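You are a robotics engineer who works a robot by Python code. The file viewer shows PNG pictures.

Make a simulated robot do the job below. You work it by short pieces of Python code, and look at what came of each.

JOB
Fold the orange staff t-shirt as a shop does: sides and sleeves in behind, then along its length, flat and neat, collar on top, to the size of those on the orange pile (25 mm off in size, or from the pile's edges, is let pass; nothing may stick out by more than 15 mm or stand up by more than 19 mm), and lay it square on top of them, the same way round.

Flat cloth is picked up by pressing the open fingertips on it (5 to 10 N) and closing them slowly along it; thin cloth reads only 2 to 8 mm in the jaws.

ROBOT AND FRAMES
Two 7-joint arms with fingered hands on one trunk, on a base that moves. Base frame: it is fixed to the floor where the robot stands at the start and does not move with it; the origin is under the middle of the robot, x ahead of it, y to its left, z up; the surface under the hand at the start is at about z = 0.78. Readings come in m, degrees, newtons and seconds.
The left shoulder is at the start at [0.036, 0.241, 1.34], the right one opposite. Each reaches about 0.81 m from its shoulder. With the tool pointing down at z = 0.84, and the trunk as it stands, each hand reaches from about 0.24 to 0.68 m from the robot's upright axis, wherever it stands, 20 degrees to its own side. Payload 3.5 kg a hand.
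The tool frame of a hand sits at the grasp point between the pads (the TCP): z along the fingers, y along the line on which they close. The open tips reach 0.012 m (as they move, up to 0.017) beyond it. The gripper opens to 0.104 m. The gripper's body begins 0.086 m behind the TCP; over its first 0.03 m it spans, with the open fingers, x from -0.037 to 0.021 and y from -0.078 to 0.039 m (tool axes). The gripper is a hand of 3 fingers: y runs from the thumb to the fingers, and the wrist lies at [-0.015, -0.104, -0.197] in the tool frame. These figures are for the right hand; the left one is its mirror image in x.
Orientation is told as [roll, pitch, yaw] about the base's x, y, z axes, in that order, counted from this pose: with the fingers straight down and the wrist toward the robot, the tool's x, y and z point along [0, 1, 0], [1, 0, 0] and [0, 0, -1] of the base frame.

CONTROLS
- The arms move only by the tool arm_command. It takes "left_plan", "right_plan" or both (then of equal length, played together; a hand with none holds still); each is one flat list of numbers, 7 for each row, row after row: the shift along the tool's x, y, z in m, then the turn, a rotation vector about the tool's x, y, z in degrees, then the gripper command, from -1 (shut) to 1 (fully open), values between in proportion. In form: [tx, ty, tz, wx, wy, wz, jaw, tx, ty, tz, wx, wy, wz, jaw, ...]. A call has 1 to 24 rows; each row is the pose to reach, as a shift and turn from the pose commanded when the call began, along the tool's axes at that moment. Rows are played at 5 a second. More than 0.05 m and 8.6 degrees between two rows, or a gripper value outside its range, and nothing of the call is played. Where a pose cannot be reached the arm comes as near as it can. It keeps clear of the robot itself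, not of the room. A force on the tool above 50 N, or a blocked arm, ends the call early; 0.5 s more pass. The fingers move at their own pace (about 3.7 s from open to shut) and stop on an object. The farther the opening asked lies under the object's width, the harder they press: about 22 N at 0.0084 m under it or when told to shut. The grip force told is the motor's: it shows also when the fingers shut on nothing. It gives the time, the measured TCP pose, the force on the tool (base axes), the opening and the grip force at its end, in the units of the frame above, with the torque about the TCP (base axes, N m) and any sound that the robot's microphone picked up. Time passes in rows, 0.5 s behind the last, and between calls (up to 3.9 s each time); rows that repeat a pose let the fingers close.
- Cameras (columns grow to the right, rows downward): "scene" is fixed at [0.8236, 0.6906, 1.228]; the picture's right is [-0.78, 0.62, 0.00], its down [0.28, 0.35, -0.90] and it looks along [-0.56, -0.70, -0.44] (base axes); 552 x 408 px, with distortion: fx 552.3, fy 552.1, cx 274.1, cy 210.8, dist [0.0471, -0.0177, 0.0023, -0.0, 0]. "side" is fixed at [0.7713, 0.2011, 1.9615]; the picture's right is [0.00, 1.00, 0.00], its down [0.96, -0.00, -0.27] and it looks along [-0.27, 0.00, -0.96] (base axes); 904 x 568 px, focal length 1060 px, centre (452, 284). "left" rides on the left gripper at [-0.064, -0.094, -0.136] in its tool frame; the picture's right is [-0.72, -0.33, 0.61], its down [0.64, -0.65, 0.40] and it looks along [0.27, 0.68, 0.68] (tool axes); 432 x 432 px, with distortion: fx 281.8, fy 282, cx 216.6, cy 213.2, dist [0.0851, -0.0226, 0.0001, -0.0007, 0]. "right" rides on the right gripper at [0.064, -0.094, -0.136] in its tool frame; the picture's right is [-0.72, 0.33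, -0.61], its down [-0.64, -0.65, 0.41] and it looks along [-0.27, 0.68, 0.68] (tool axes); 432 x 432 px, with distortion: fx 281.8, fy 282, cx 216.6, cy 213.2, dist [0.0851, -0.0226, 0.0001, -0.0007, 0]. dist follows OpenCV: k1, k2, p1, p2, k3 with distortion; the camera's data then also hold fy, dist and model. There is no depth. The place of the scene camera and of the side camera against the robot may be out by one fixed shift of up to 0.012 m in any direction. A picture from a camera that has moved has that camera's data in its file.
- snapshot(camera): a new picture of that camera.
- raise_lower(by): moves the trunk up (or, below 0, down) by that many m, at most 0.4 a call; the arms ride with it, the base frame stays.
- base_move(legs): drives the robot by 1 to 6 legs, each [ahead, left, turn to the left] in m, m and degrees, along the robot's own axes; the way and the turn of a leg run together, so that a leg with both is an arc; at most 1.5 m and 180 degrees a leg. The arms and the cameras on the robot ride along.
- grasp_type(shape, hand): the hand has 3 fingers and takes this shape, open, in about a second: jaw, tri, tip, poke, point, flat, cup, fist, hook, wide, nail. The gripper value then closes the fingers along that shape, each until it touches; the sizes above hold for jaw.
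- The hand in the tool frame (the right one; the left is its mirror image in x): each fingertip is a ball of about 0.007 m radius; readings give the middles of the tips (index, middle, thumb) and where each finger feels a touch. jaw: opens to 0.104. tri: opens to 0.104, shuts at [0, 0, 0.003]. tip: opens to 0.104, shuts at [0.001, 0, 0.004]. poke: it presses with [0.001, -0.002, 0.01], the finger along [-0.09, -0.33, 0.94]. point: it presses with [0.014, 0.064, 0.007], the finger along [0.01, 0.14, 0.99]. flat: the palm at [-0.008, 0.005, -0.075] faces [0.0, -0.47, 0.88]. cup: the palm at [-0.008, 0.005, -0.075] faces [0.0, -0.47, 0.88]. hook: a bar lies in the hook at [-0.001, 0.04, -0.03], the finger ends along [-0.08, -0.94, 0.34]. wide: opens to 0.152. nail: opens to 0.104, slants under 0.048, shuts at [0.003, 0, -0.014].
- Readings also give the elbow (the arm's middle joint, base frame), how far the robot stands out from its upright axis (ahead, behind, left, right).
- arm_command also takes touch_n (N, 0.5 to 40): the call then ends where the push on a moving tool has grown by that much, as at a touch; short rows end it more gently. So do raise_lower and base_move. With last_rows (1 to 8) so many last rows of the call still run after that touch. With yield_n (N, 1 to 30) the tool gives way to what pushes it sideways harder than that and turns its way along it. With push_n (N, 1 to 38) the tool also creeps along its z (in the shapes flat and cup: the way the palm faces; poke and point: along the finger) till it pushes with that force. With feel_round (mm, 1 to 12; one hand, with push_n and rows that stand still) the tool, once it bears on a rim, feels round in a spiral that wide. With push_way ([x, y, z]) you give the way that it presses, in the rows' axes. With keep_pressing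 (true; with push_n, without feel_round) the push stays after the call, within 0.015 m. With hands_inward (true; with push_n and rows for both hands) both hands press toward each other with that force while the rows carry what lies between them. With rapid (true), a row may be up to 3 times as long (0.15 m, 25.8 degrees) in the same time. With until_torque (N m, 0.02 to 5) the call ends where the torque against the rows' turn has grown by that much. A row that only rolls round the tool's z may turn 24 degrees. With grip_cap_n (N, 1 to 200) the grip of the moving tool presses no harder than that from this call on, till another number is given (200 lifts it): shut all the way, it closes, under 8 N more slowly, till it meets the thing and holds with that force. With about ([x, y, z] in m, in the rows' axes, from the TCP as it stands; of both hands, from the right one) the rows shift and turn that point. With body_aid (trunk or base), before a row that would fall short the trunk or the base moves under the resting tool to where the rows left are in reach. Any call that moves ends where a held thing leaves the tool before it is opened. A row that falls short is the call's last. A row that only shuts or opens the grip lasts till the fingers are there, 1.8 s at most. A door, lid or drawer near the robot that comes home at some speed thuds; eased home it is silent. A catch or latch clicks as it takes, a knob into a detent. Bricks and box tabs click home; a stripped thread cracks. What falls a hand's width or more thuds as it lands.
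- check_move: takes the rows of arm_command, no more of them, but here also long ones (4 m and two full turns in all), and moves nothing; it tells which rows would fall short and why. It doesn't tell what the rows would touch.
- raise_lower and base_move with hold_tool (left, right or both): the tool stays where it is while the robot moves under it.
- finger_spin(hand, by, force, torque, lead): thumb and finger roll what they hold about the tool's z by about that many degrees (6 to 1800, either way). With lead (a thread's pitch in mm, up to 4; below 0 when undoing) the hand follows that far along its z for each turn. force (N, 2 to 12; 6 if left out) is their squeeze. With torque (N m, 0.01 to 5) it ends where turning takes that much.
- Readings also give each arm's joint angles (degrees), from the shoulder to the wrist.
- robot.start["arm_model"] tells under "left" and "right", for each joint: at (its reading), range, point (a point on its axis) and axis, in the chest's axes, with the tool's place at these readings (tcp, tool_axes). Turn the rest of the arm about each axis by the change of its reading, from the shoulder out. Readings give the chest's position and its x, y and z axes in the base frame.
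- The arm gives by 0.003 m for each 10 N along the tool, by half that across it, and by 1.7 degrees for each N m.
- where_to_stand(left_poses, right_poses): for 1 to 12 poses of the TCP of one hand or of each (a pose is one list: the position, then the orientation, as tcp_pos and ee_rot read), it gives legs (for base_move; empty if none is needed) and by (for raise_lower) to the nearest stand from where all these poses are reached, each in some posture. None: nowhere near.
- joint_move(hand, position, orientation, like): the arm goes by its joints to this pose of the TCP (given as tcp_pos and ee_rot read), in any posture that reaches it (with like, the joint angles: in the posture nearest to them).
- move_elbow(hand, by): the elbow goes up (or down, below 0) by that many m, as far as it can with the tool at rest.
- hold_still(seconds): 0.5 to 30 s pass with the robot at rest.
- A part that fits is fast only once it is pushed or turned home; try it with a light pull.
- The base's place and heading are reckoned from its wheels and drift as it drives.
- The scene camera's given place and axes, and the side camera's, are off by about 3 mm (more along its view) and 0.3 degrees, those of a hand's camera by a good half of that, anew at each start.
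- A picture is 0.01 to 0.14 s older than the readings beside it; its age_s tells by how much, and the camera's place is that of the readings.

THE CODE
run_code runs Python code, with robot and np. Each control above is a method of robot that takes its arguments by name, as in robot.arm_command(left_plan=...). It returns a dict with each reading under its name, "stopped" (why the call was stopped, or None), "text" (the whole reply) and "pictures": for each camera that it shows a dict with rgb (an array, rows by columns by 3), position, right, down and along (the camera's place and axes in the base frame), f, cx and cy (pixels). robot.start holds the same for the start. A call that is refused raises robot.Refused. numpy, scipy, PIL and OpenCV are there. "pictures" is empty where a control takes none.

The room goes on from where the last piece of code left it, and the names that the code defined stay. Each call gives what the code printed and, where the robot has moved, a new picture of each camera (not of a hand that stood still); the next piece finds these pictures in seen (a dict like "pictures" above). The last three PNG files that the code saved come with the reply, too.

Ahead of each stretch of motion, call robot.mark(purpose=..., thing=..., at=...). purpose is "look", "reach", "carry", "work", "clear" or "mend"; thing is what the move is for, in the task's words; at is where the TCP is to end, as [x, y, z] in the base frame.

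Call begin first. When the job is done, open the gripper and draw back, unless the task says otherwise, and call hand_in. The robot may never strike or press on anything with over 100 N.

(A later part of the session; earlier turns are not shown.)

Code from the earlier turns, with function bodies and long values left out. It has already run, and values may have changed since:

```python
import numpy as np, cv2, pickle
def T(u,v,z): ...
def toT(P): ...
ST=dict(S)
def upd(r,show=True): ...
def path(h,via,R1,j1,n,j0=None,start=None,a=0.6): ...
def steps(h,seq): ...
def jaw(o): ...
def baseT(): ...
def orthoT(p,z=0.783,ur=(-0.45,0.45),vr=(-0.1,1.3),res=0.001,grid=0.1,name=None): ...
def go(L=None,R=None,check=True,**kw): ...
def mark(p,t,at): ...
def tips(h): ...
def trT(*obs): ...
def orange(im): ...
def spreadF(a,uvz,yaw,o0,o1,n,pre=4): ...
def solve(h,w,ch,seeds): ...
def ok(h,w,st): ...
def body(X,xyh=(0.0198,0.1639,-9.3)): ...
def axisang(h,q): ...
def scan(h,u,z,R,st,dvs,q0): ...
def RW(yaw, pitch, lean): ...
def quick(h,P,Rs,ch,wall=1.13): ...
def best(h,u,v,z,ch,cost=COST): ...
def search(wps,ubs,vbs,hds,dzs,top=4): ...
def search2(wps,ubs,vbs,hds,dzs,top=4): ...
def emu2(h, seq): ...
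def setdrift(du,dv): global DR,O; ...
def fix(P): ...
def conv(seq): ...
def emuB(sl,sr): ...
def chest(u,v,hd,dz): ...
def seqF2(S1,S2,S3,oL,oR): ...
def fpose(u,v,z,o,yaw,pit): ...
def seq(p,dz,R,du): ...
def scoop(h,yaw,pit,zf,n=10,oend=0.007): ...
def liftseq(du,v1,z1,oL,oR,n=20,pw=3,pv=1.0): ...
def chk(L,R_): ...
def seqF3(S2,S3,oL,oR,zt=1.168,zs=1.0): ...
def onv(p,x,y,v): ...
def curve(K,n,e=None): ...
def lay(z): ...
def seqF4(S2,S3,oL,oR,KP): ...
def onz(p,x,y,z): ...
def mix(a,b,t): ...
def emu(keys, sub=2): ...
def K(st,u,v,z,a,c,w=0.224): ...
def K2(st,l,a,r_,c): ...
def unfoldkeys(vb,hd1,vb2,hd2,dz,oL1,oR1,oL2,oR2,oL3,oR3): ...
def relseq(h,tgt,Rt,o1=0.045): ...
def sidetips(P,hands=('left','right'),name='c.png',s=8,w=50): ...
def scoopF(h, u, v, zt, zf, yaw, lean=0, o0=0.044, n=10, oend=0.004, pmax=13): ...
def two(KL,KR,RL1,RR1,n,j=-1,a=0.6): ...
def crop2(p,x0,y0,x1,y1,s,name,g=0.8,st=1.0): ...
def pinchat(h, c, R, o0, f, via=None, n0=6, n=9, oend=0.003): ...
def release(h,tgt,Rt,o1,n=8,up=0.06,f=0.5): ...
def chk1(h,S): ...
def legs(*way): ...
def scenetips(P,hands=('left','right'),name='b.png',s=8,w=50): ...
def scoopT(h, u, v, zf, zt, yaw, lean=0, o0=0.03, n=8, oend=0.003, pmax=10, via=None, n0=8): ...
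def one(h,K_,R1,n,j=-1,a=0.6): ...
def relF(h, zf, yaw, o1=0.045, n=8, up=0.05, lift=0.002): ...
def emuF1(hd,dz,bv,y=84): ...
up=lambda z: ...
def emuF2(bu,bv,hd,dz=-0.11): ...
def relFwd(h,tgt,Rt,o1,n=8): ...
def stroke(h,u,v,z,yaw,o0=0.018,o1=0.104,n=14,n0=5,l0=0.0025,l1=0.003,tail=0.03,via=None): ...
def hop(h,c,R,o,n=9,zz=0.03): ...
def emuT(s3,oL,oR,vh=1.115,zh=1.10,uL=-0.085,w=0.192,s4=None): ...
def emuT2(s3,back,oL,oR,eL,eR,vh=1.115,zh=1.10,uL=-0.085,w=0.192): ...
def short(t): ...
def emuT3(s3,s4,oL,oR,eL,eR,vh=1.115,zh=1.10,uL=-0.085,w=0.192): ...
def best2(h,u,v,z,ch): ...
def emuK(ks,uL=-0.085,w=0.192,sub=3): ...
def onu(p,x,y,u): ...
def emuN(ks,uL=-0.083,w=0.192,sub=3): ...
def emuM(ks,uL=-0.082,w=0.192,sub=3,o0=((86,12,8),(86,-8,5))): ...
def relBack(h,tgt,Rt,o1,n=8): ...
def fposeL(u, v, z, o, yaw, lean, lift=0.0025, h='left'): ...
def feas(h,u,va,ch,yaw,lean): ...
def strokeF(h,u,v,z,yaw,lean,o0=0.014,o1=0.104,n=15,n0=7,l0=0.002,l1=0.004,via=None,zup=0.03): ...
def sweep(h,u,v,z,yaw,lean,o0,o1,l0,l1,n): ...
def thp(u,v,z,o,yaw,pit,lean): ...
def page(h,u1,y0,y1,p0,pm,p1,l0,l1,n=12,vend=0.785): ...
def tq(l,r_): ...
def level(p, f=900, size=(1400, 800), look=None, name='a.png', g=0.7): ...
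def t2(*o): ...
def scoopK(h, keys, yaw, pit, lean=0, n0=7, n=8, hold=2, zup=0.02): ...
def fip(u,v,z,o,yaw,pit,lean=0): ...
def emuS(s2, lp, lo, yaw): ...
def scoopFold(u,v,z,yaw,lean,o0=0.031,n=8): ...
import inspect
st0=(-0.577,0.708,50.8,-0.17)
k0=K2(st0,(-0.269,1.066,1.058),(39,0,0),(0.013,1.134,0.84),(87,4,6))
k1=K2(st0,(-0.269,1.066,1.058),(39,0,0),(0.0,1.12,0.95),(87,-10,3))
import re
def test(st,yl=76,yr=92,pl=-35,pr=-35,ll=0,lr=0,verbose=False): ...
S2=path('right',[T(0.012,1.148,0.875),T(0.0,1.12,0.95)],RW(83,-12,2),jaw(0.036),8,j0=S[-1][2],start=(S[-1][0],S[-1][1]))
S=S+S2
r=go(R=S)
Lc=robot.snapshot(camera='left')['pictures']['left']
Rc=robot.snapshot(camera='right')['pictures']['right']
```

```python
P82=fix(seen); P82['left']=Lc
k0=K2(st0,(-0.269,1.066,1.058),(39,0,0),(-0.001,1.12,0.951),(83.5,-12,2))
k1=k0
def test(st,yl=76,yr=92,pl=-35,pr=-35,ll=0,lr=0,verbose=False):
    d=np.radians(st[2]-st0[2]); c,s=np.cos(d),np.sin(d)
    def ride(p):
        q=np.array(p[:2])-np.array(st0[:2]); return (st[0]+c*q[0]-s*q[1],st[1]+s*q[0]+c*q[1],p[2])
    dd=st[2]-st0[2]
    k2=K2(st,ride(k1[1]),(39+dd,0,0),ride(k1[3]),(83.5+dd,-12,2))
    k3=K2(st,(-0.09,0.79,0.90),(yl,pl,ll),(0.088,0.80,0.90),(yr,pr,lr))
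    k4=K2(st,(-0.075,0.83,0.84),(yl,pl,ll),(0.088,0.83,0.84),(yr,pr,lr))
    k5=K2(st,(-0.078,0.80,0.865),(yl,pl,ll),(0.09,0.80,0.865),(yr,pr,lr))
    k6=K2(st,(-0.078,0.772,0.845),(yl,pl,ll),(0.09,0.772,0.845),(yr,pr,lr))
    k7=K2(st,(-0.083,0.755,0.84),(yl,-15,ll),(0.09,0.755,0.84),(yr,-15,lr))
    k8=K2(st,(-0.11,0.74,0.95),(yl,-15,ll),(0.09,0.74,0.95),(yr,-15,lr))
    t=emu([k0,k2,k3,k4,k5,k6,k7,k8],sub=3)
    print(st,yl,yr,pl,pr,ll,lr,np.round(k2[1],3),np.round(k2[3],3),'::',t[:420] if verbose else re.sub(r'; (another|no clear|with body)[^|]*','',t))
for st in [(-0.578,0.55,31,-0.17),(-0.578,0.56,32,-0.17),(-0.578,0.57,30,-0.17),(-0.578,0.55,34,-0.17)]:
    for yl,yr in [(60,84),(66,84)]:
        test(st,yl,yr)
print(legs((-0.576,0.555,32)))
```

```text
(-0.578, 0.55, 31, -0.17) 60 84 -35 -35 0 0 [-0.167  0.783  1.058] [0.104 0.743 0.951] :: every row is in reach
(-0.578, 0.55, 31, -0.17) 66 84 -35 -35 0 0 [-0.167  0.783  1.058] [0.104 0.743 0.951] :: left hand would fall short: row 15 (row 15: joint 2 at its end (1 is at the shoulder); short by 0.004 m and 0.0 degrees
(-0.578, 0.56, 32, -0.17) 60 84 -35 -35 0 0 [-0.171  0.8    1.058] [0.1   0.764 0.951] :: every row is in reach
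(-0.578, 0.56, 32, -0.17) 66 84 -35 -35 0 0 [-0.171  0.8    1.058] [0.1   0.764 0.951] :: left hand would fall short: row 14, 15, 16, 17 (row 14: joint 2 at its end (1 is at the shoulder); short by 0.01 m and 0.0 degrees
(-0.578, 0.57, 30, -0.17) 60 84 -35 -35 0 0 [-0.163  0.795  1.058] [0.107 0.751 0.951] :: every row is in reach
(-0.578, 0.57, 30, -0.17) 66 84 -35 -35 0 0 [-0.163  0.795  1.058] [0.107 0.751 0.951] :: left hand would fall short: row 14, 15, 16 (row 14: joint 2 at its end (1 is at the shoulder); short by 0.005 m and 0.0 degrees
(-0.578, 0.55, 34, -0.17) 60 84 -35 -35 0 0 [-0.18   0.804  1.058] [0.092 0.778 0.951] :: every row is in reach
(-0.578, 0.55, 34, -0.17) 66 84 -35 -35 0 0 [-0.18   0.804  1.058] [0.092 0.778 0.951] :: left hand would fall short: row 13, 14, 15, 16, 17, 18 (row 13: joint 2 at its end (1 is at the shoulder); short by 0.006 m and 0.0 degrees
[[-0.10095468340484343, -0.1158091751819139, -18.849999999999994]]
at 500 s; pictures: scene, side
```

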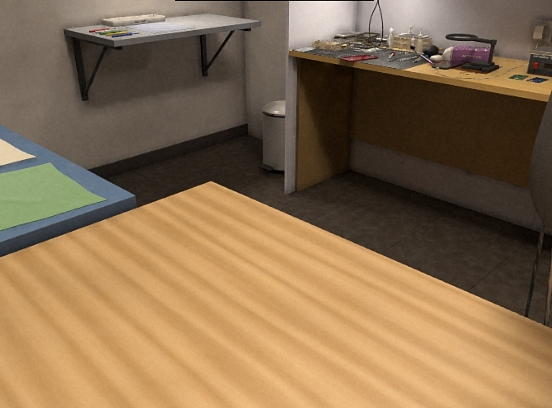

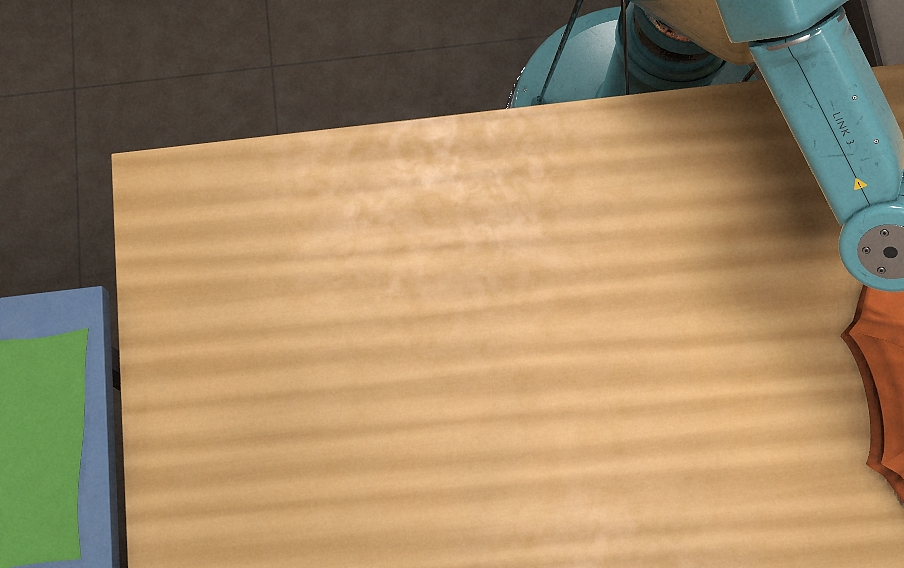

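```python
mark('reach','collar corners of the orange t-shirt',T(0.104,0.745,0.951))
r=robot.base_move(legs=legs((-0.576,0.55,31.5)))
upd(r)
print(r['stopped'],baseT(),toT(ST['left_elbow']))
```

```text
t 501.4 stopped None
  left T [-0.169  0.788  1.058] rot [0.1, -0.3, 26.7] F [-0.3, -0.1, -0.6] open 0.0409 gf 0.1
  right T [0.103 0.752 0.95 ] rot [-2.4, -12.4, 71.5] F [-0.3, -0.4, 0.2] open 0.035 gf 0.0
None (array([-0.572,  0.545]), np.float64(31.8)) [-0.398  0.957  1.092]
at 501 s; pictures: scene, right, left, side
```

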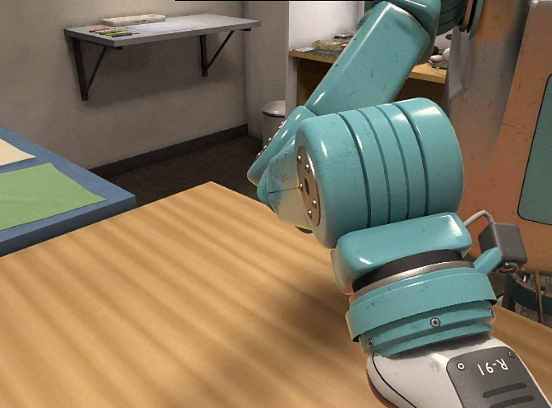

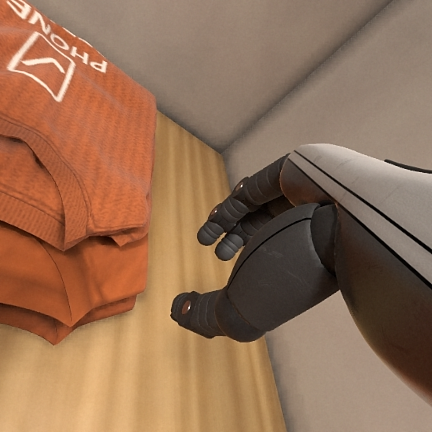

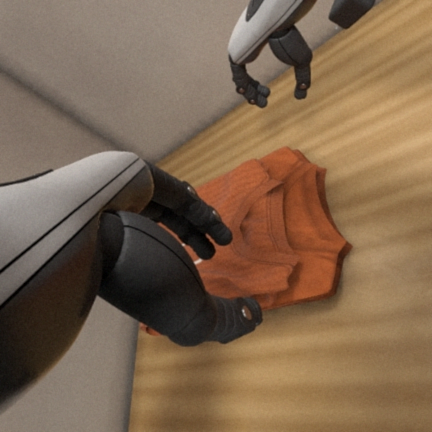

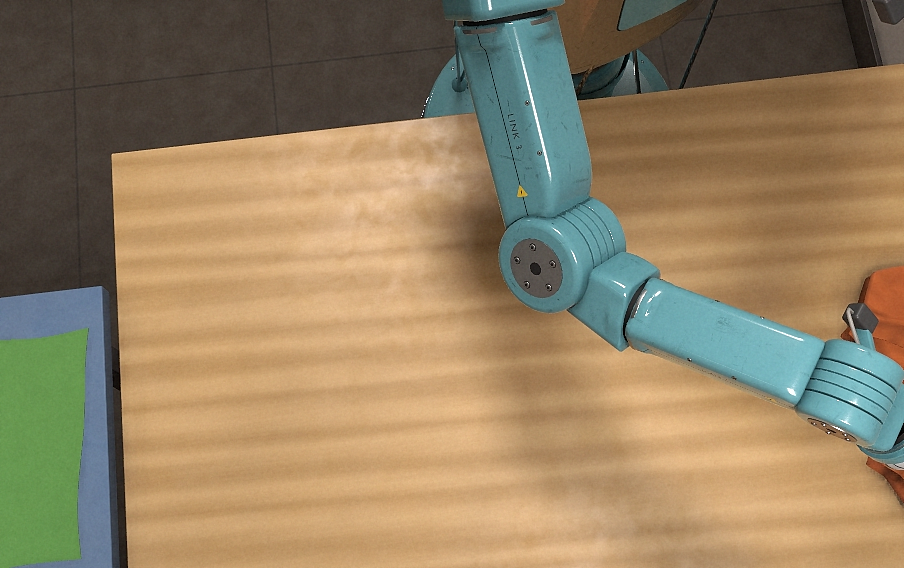

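```python
P83=fix(seen)
crop2(P83['right'],0,0,180,360,4,'cR.png')
crop2(P83['left'],180,130,370,330,6,'cL.png')
orthoT(P83['left'],0.83,ur=(-0.2,0.22),vr=(0.70,1.10),res=0.0004,grid=0.05,name='oL.png')
```

```text
at 501 s; pictures: cR.png, cL.png, oL.png
```

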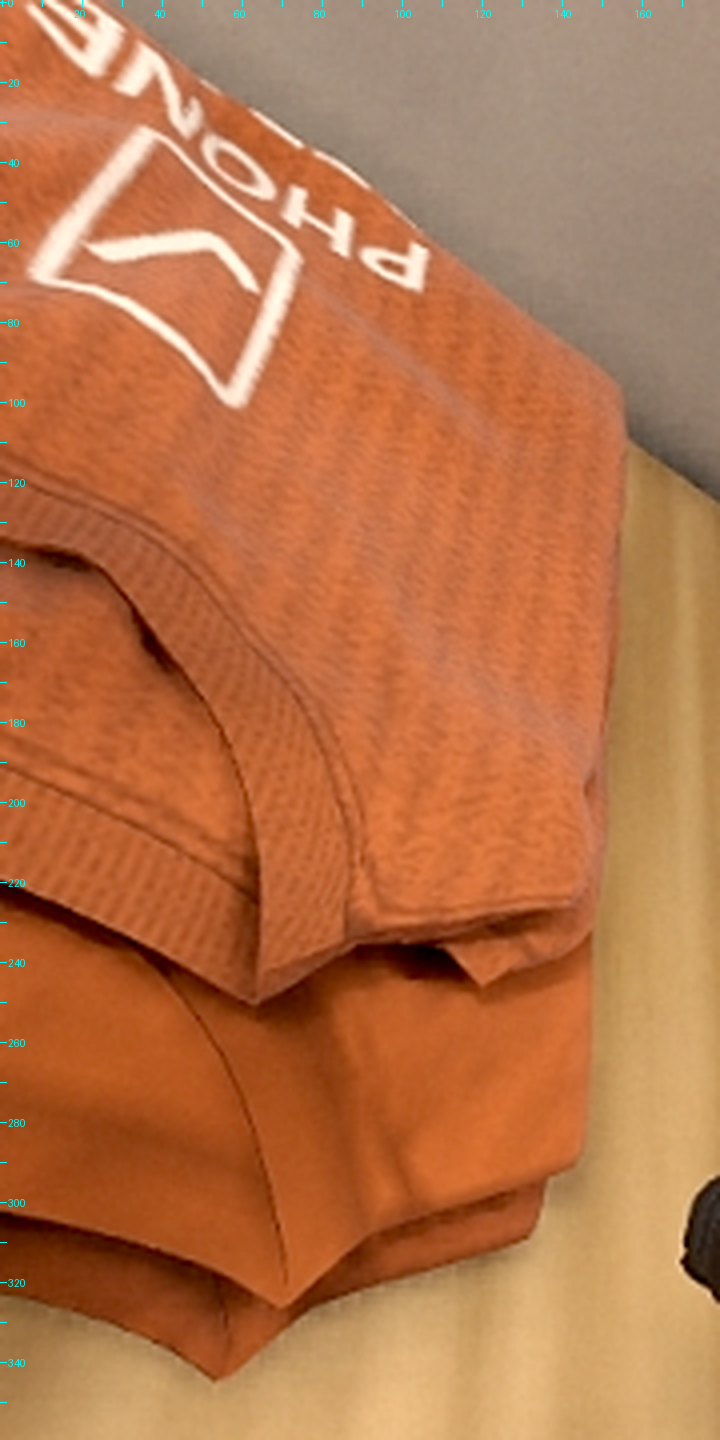

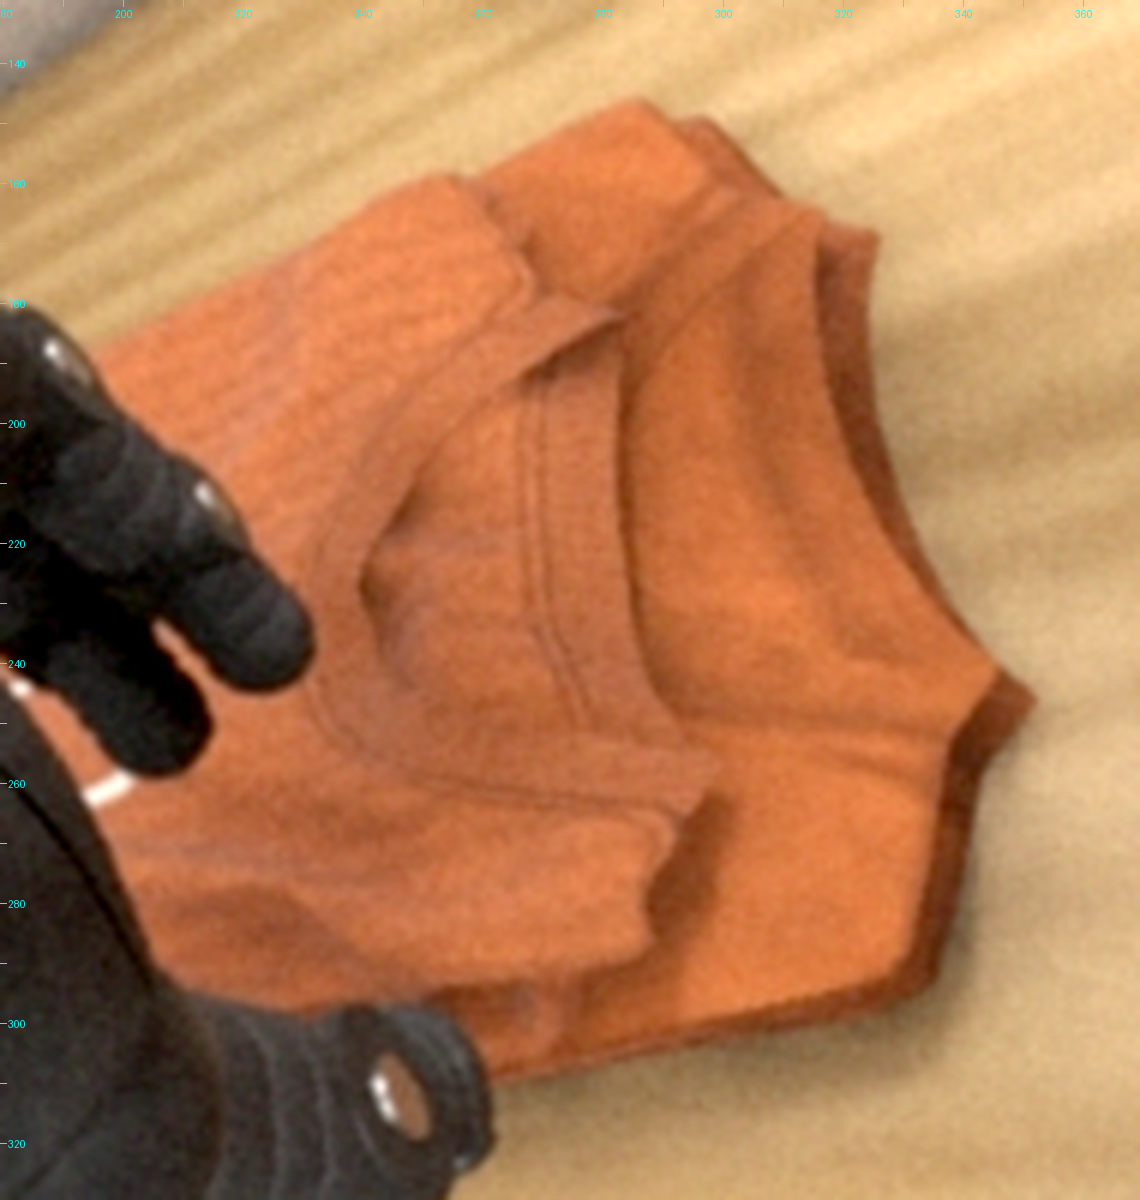

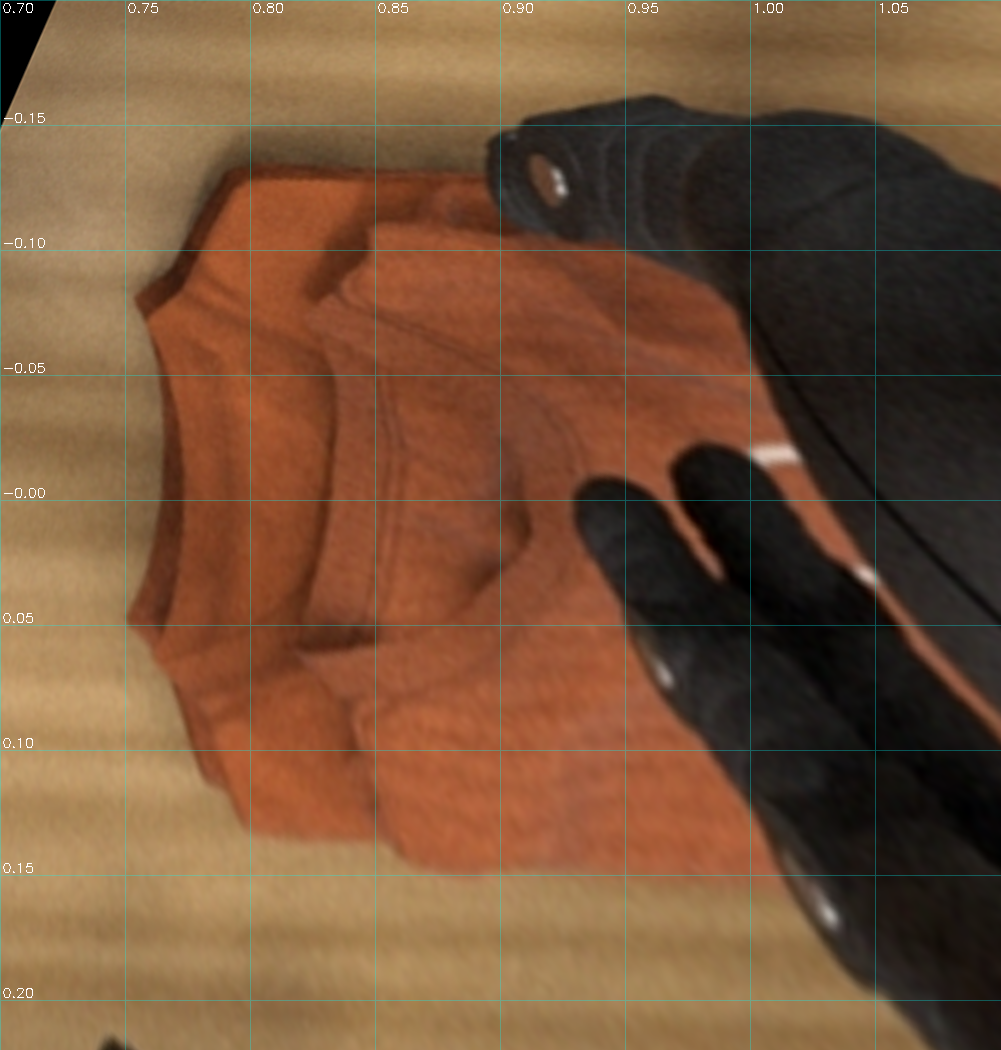

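```python
R_,L_=P83['right'],P83['left']
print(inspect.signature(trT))
def tt(n,a,b):
    try: print(n,trT((R_,)+a,(L_,)+b))
    except Exception as e:
        print(n,trT((R_,a),(L_,b)))
tt('far tip',(64,250),(283.5,182))
tt('pile far tip top',(71,326),(316,165))
tt('pile far tip low',(54,344.5),(326,169))
tt('pile far shoulder top',(143,290),(286,146))
tt('pile far shoulder low',(132,309),(297,149))
tt('far rib/shoulder',(88,235),(270,178.5))
tt('far shoulder',(145,225),(256,159))
for z in (0.815,0.825,0.835):
    print(z,'near tip',onz(L_,299.5,256.5,z),'pile near',onz(L_,346,240.5,z),'near shoulder',onz(L_,287.5,287,z))
orthoT(R_,0.83,ur=(-0.2,0.22),vr=(0.70,1.20),res=0.0005,grid=0.05,name='oR.png')
```

```text
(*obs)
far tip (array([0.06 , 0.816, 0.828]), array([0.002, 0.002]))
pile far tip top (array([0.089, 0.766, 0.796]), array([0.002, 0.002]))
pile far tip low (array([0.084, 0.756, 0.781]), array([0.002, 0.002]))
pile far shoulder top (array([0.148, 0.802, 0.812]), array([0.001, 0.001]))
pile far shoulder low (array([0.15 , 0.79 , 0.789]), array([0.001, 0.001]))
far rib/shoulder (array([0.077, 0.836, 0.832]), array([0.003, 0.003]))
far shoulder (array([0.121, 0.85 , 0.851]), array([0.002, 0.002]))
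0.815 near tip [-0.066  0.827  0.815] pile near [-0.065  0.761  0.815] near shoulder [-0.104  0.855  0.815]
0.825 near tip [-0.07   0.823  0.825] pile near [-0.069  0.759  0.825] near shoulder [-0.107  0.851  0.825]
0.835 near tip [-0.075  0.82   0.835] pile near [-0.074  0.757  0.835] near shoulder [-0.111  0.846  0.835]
at 501 s; pictures: oR.png
```

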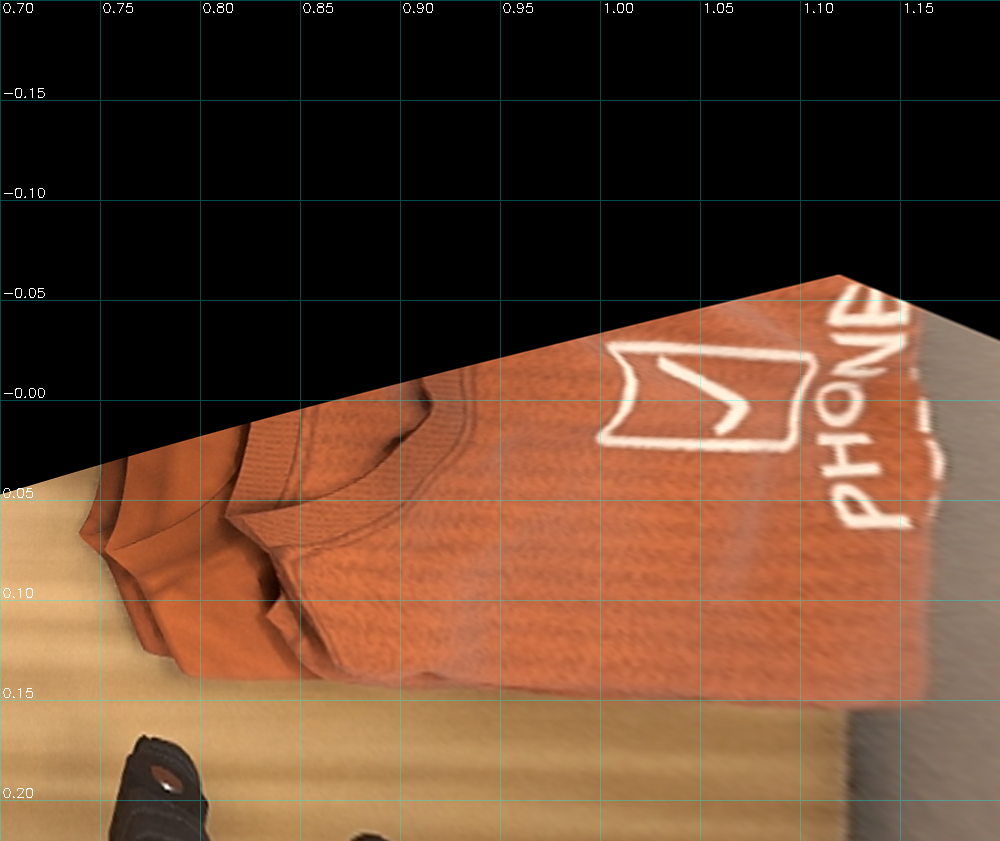

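```python
pl=thp(-0.102,0.795,0.862,0.036,60,-33,0); pr=thp(0.088,0.795,0.862,0.036,84,-33,0)
print(toT(pl[0]),toT(pr[0]))
SL=path('left',[pl[0]],pl[1],pl[2],12,j0=jaw(0.04))
SR=path('right',[pr[0]],pr[1],pr[2],12,j0=jaw(0.036))
print(steps('left',SL),steps('right',SR)); print(chk(SL,SR))
```

```text
[-0.092  0.812  0.878] [0.09  0.815 0.878]
(np.float64(0.022), np.float64(5.7)) (np.float64(0.011), np.float64(3.2))
every row is in reach
at 501 s; pictures: scene, side
```

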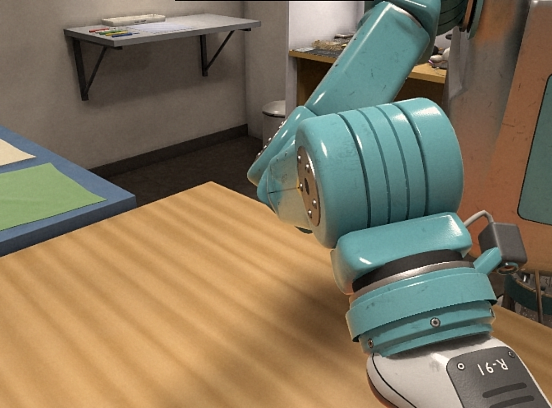

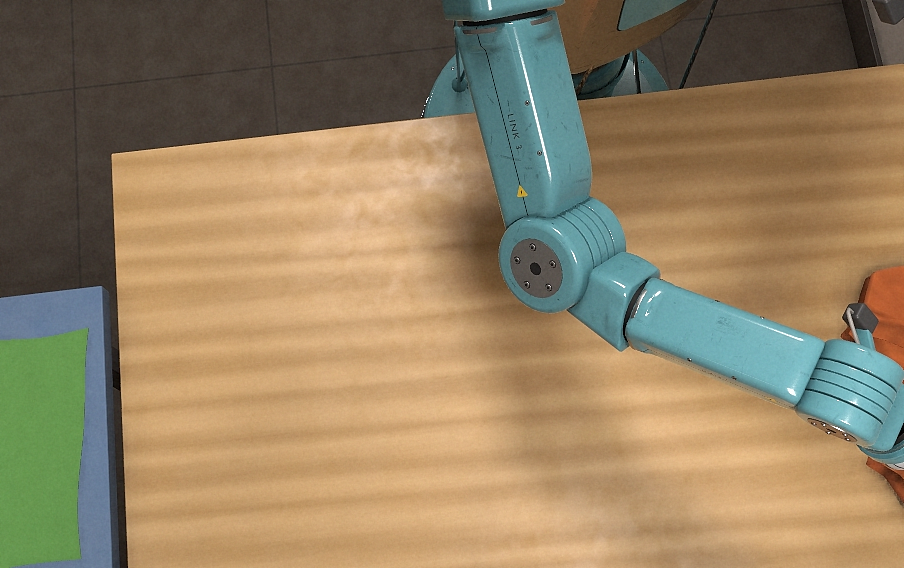

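```python
mark('reach','collar corners of the orange t-shirt',pr[0])
r=go(L=SL,R=SR)
print(r['stopped'],toT(ST['left_elbow']),toT(ST['right_elbow']))
```

```text
t 504.2 stopped None
  left T [-0.092  0.812  0.879] rot [0.0, -33.0, 66.8] F [-0.6, -0.7, 1.4] open 0.0369 gf 0.0
  right T [0.09  0.815 0.878] rot [0.0, -33.2, 90.9] F [-2.1, -0.4, 1.2] open 0.035 gf 0.1
None [-0.383  0.861  1.029] [-0.15   0.466  1.001]
at 504 s; pictures: scene, right, left, side
```

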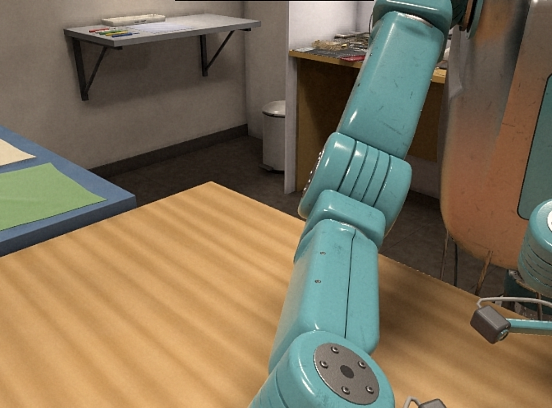

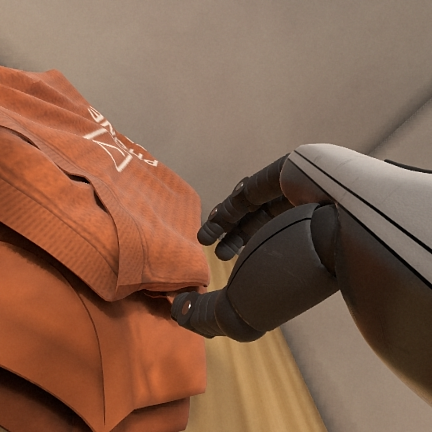

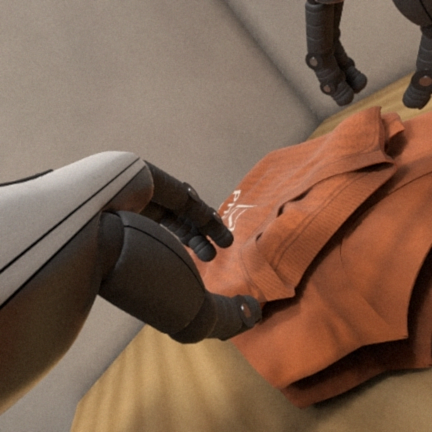

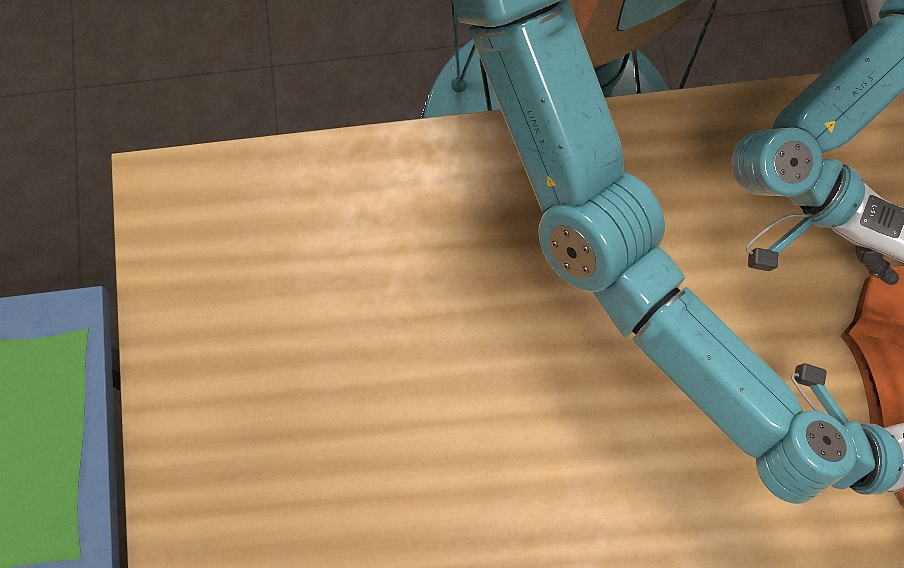

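```python
P84=fix(seen)
crop2(P84['right'],60,200,230,350,6,'cR.png')
crop2(P84['left'],220,80,432,340,5,'cL.png')
```

```text
at 504 s; pictures: cR.png, cL.png
```

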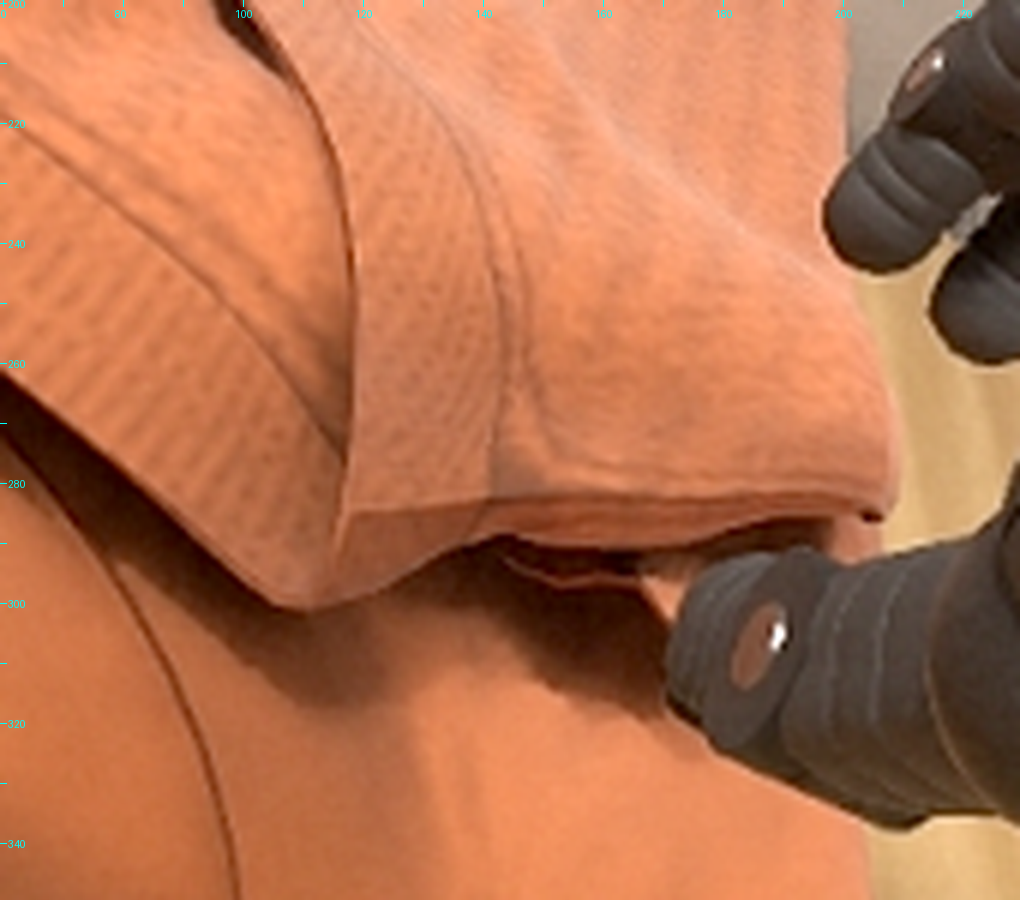

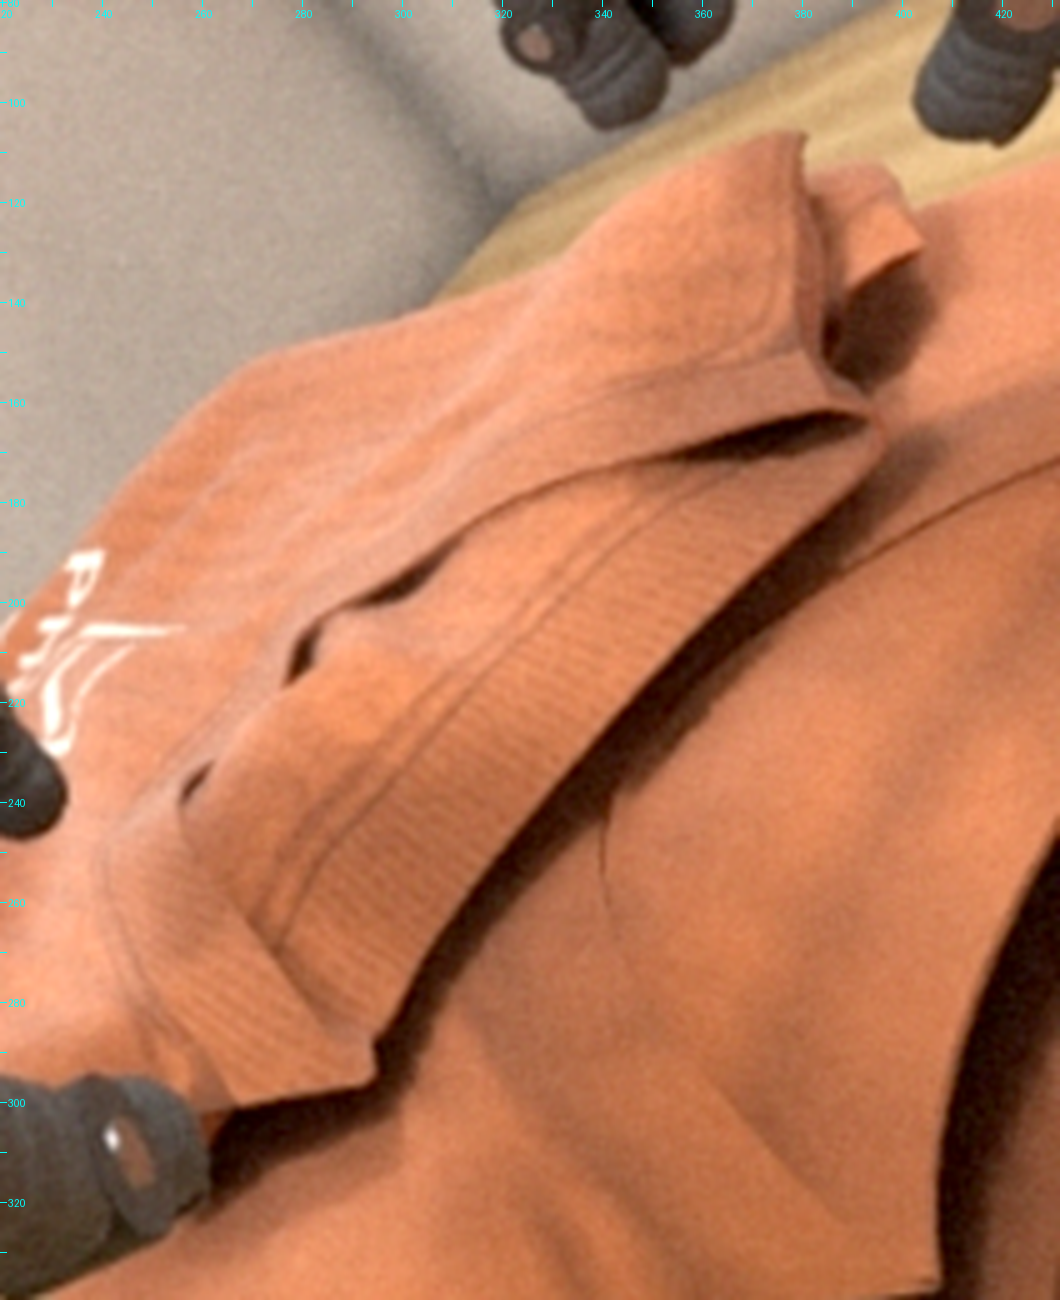

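```python
R4,L4=P84['right'],P84['left']
def tq(n,*o): print(n,trT(*o))
try:
    tq('far shoulder',(R4,206,285),(L4,380,106.5),(R_,145,225))
    fmt=0
except Exception as e:
    print(e); fmt=1
def tq(n,*o):
    o=[x if fmt==0 else (x[0],(x[1],x[2])) for x in o]
    print(n,trT(*o))
tq('far shoulder',(R4,206,285),(L4,380,106.5),(R_,145,225))
tq('flap corner',(L4,404,129),(R_,120.5,246))
tq('far junction top',(R4,141,282),(L4,381,150),(R_,86,233))
tq('far junction low',(R4,139,290),(R_,87,236))
tq('far tip',(R4,112,301),(L4,396,166),(R_,64,250))
tq('near tip',(L4,294,296),(L_,299.5,256.5))
tq('near junction',(L4,266,301),(L_,294,265))
tq('pile near tip',(L4,408,337),(L_,346,240.5))
print(toT(R4['position']),toT(L4['position']))
```

```text
far shoulder (array([0.121, 0.852, 0.851]), array([0.001, 0.001, 0.001]))
far shoulder (array([0.121, 0.852, 0.851]), array([0.001, 0.001, 0.001]))
flap corner (array([0.109, 0.836, 0.828]), array([0.001, 0.001]))
far junction top (array([0.072, 0.832, 0.836]), array([0., 0., 0.]))
far junction low (array([0.076, 0.835, 0.828]), array([0., 0.]))
far tip (array([0.061, 0.818, 0.824]), array([0.001, 0.002, 0.001]))
near tip (array([-0.07 ,  0.824,  0.824]), array([0., 0.]))
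near junction (array([-0.085,  0.83 ,  0.835]), array([0.001, 0.001]))
pile near tip (array([-0.058,  0.763,  0.799]), array([0., 0.]))
[0.01  0.668 0.94 ] [-0.113  0.648  0.941]
at 504 s; pictures: none, as the robot has not moved
```

```python
KR=[(0.090,0.820,0.8305,0.036),(0.092,0.837,0.8305,0.024),(0.093,0.849,0.835,0.003)]
KL=[(-0.104,0.818,0.8305,0.036),(-0.095,0.834,0.8305,0.024),(-0.088,0.846,0.835,0.003)]
SR=scoopK('right',KR,84,-33,n0=5,n=8,hold=2,zup=0.008)
SL=scoopK('left',KL,60,-33,n0=5,n=8,hold=2,zup=0.008)
for a,b in zip(SL,SR): print(toT(a[0]),round(a[2],2),toT(b[0]),round(b[2],2))
print(chk(SL,SR))
```

```text
[-0.093  0.818  0.872] -0.29 [0.09  0.821 0.872] -0.32
[-0.093  0.826  0.863] -0.3 [0.091 0.83  0.863] -0.32
[-0.094  0.832  0.855] -0.3 [0.092 0.836 0.855] -0.31
[-0.094  0.835  0.849] -0.31 [0.092 0.839 0.849] -0.31
[-0.094  0.835  0.847] -0.31 [0.092 0.84  0.847] -0.31
[-0.092  0.84   0.845] -0.39 [0.093 0.844 0.845] -0.39
[-0.089  0.844  0.844] -0.48 [0.093 0.849 0.844] -0.48
[-0.087  0.847  0.843] -0.57 [0.094 0.852 0.843] -0.57
[-0.087  0.848  0.843] -0.65 [0.094 0.853 0.843] -0.65
[-0.086  0.849  0.843] -0.74 [0.094 0.853 0.843] -0.74
[-0.086  0.85   0.843] -0.83 [0.094 0.854 0.843] -0.83
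[-0.085  0.851  0.842] -0.91 [0.094 0.855 0.842] -0.91
[-0.085  0.851  0.842] -1.0 [0.094 0.855 0.842] -1.0
[-0.085  0.851  0.842] -1.0 [0.094 0.855 0.842] -1.0
[-0.085  0.851  0.842] -1.0 [0.094 0.855 0.842] -1.0
right hand would fall short: row 7, 8, 9, 10, 11, 12, 13, 14, 15 (row 7: the arm is stretched; short by 0.006 m and 0.0 degrees; the last pose is in reach with the trunk moved by -0.1 m; with body_aid the robot looks for a place from which the rows are in reac
at 504 s; pictures: scene, side
```

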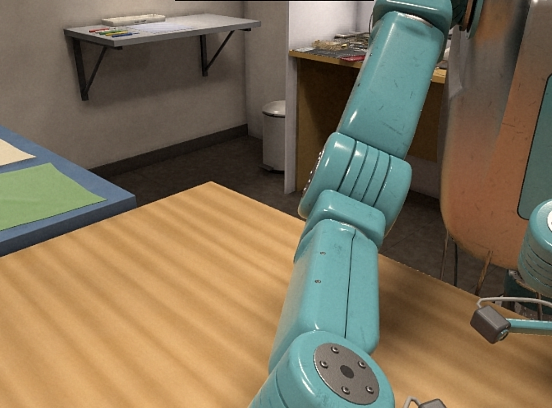

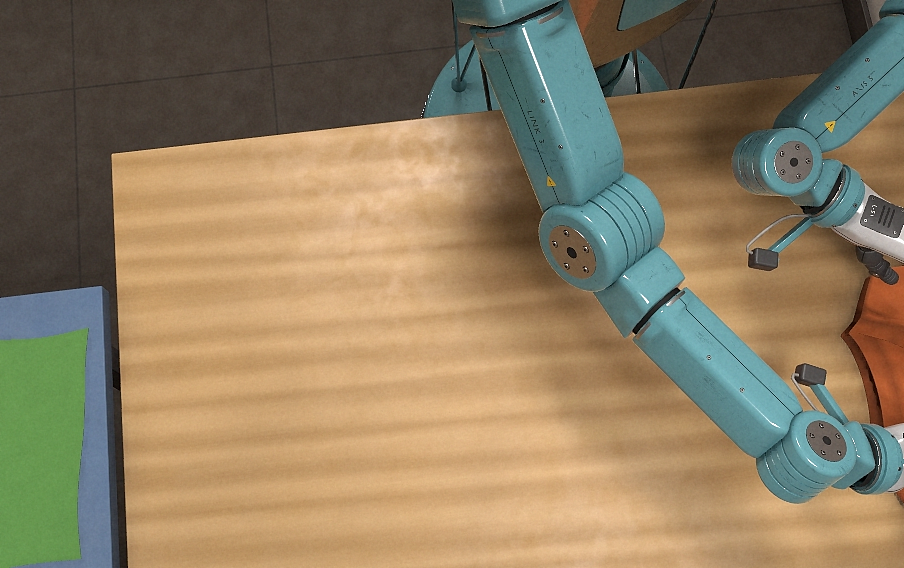

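```python
for yr in (79,76,73):
    KR=[(0.088,0.820,0.8305,0.036),(0.091,0.837,0.8305,0.024),(0.093,0.849,0.835,0.003)]
    SR=scoopK('right',KR,yr,-33,n0=5,n=8,hold=2,zup=0.008)
    SR2=SR+[(T(0.094,0.84,0.857),SR[-1][1],-1),(T(0.094,0.815,0.858),SR[-1][1],-1),(T(0.094,0.795,0.848),SR[-1][1],-1)]
    SL2=SL+[(T(-0.085,0.836,0.857),SL[-1][1],-1),(T(-0.085,0.81,0.858),SL[-1][1],-1),(T(-0.085,0.787,0.848),SL[-1][1],-1)]
    print(yr,chk(SL2,SR2)[:300])
```

```text
79 every row is in reach
76 every row is in reach
73 every row is in reach
at 504 s; pictures: scene, side
```

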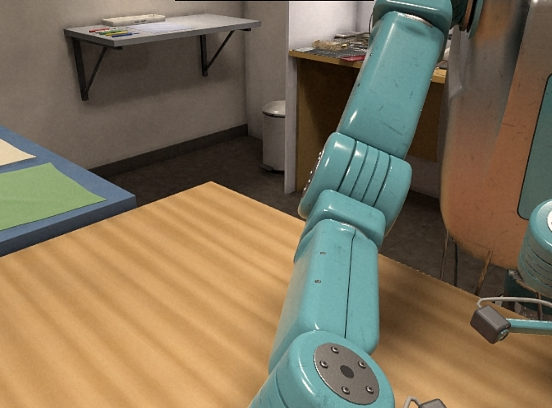

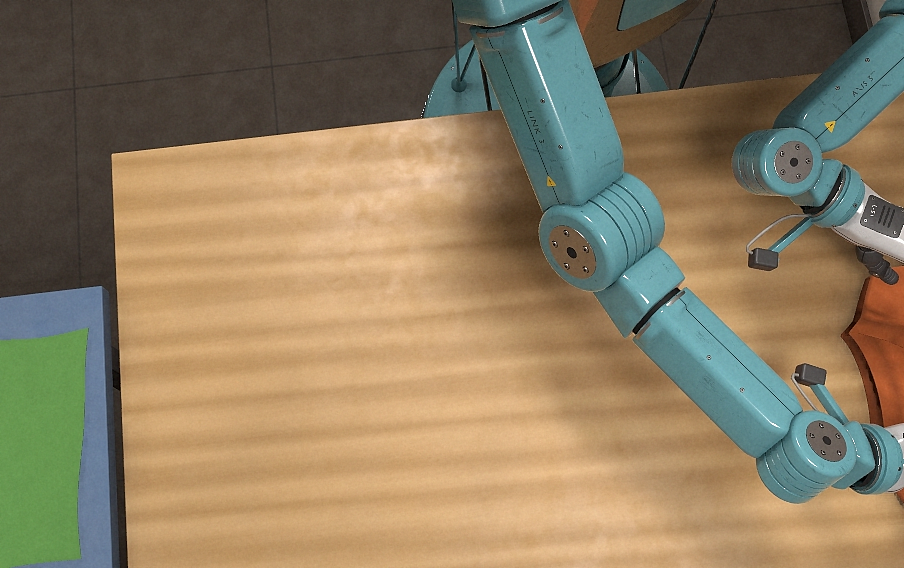

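```python
KR=[(0.088,0.820,0.8305,0.036),(0.091,0.837,0.8305,0.024),(0.093,0.849,0.835,0.003)]
SR=scoopK('right',KR,78,-33,n0=5,n=8,hold=2,zup=0.008)
SL=scoopK('left',KL,60,-33,n0=5,n=8,hold=2,zup=0.008)
mark('reach','shoulder seams at the collar of the orange t-shirt',SR[-1][0])
r=go(L=SL,R=SR)
print(r['stopped'],[toT(t) for t in tips('left')],[toT(t) for t in tips('right')])
```

```text
t 508.7 stopped None
  left T [-0.085  0.851  0.842] rot [0.0, -33.1, 67.2] F [-1.0, -2.0, 2.4] open 0.0025 gf 21.7
  right T [0.095 0.855 0.842] rot [0.0, -32.8, 85.2] F [-2.3, -1.5, 1.1] open 0.0 gf 21.9
None [array([-0.073,  0.851,  0.842]), array([-0.091,  0.864,  0.844]), array([-0.088,  0.849,  0.838])] [array([0.085, 0.862, 0.842]), array([0.106, 0.856, 0.842]), array([0.093, 0.851, 0.839])]
at 509 s; pictures: scene, right, left, side
```

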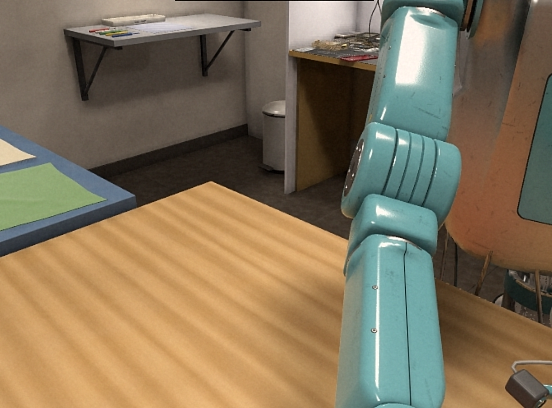

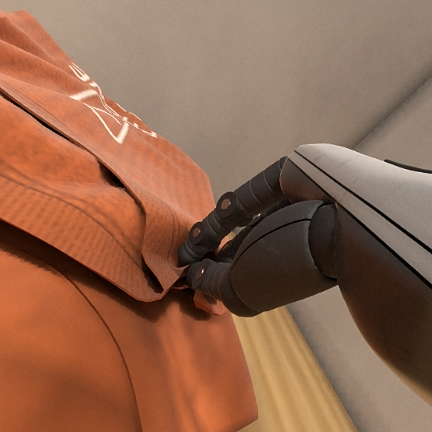

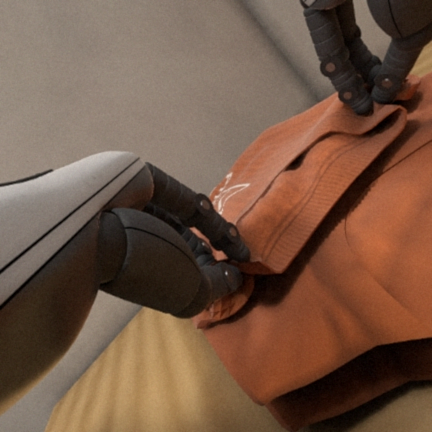

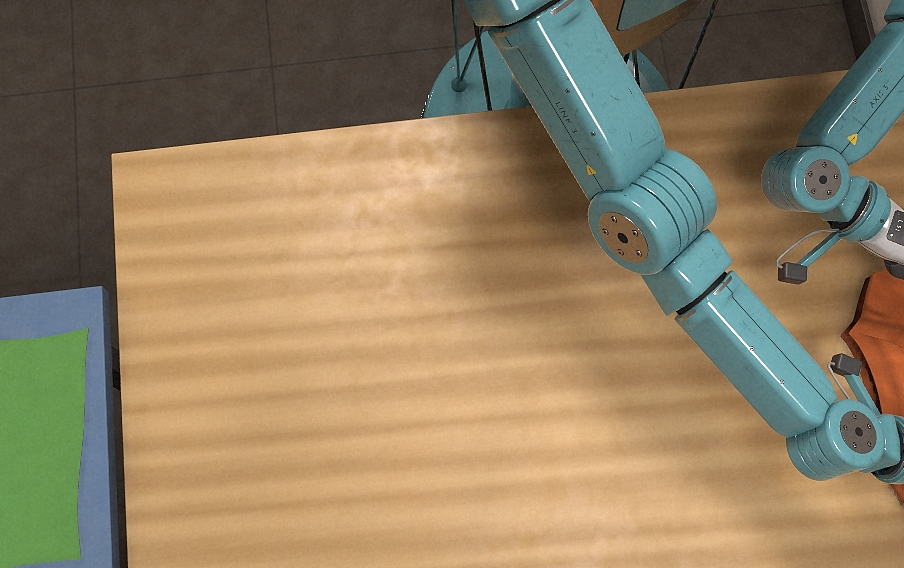

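```python
P85=fix(seen)
crop2(P85['right'],120,200,260,330,7,'cR.png')
crop2(P85['left'],170,200,310,340,7,'cL.png')
crop2(P85['left'],320,50,432,160,8,'cL2.png')
print(r['text'][:1800])
```

```text
time: 508.7
left_tcp_pos: [0.4615, 0.7312, 0.8415]
left_ee_rot: [0.0, -33.1, 67.2]
left_force: [-1.0, -2.0, 2.4]
left_mean force: [-0.98, -1.79, 2.7]
left_moment: [0.03, -0.06, -0.03]
left_opening: 0.0025
left_gripper_force: 21.7
left_shape: jaw
left_fingertips: [[-0.0111, 0.0051, 0.0026], [0.011, 0.0084, 0.0027], [0.0011, -0.0043, 0.0012]]
left_joint angles: [65.3, -6.0, -91.8, 69.9, -9.1, -102.9, 104.8]
left_elbow: [0.148, 0.714, 1.0091]
right_tcp_pos: [0.6397, 0.7566, 0.8422]
right_ee_rot: [0.0, -32.8, 85.2]
right_force: [-2.3, -1.5, 1.1]
right_mean force: [-1.94, -0.96, 1.54]
right_moment: [0.0, -0.26, -0.3]
right_opening: 0.0
right_gripper_force: 21.9
right_shape: jaw
right_fingertips: [[0.011, 0.0038, 0.003], [-0.0111, 0.0031, 0.0017], [0.0011, -0.0056, 0.0005]]
right_joint angles: [63.6, 4.0, -15.1, 27.0, 84.8, -43.0, -81.5]
right_elbow: [0.433, 0.386, 1.023]
left joints allow a turn about the tool's z of: [120.0, -30.0]
right joints allow a turn about the tool's z of: [10.0, 0.0]
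trunk travel left (down, up): [-0.27, 0.484]
robot x, y, heading: [0.0153, 0.3672, 38.8]
stands out: [0.76, 0.24, 0.3, 0.31]
chest position: [0.0537, 0.4059, 1.1765]
chest axes: [[0.7694, 0.6205, -0.152], [-0.6277, 0.7784, 0.0001], [0.1184, 0.0953, 0.9884]]
stops so far: 1
at 509 s; pictures: cR.png, cL.png, cL2.png
```

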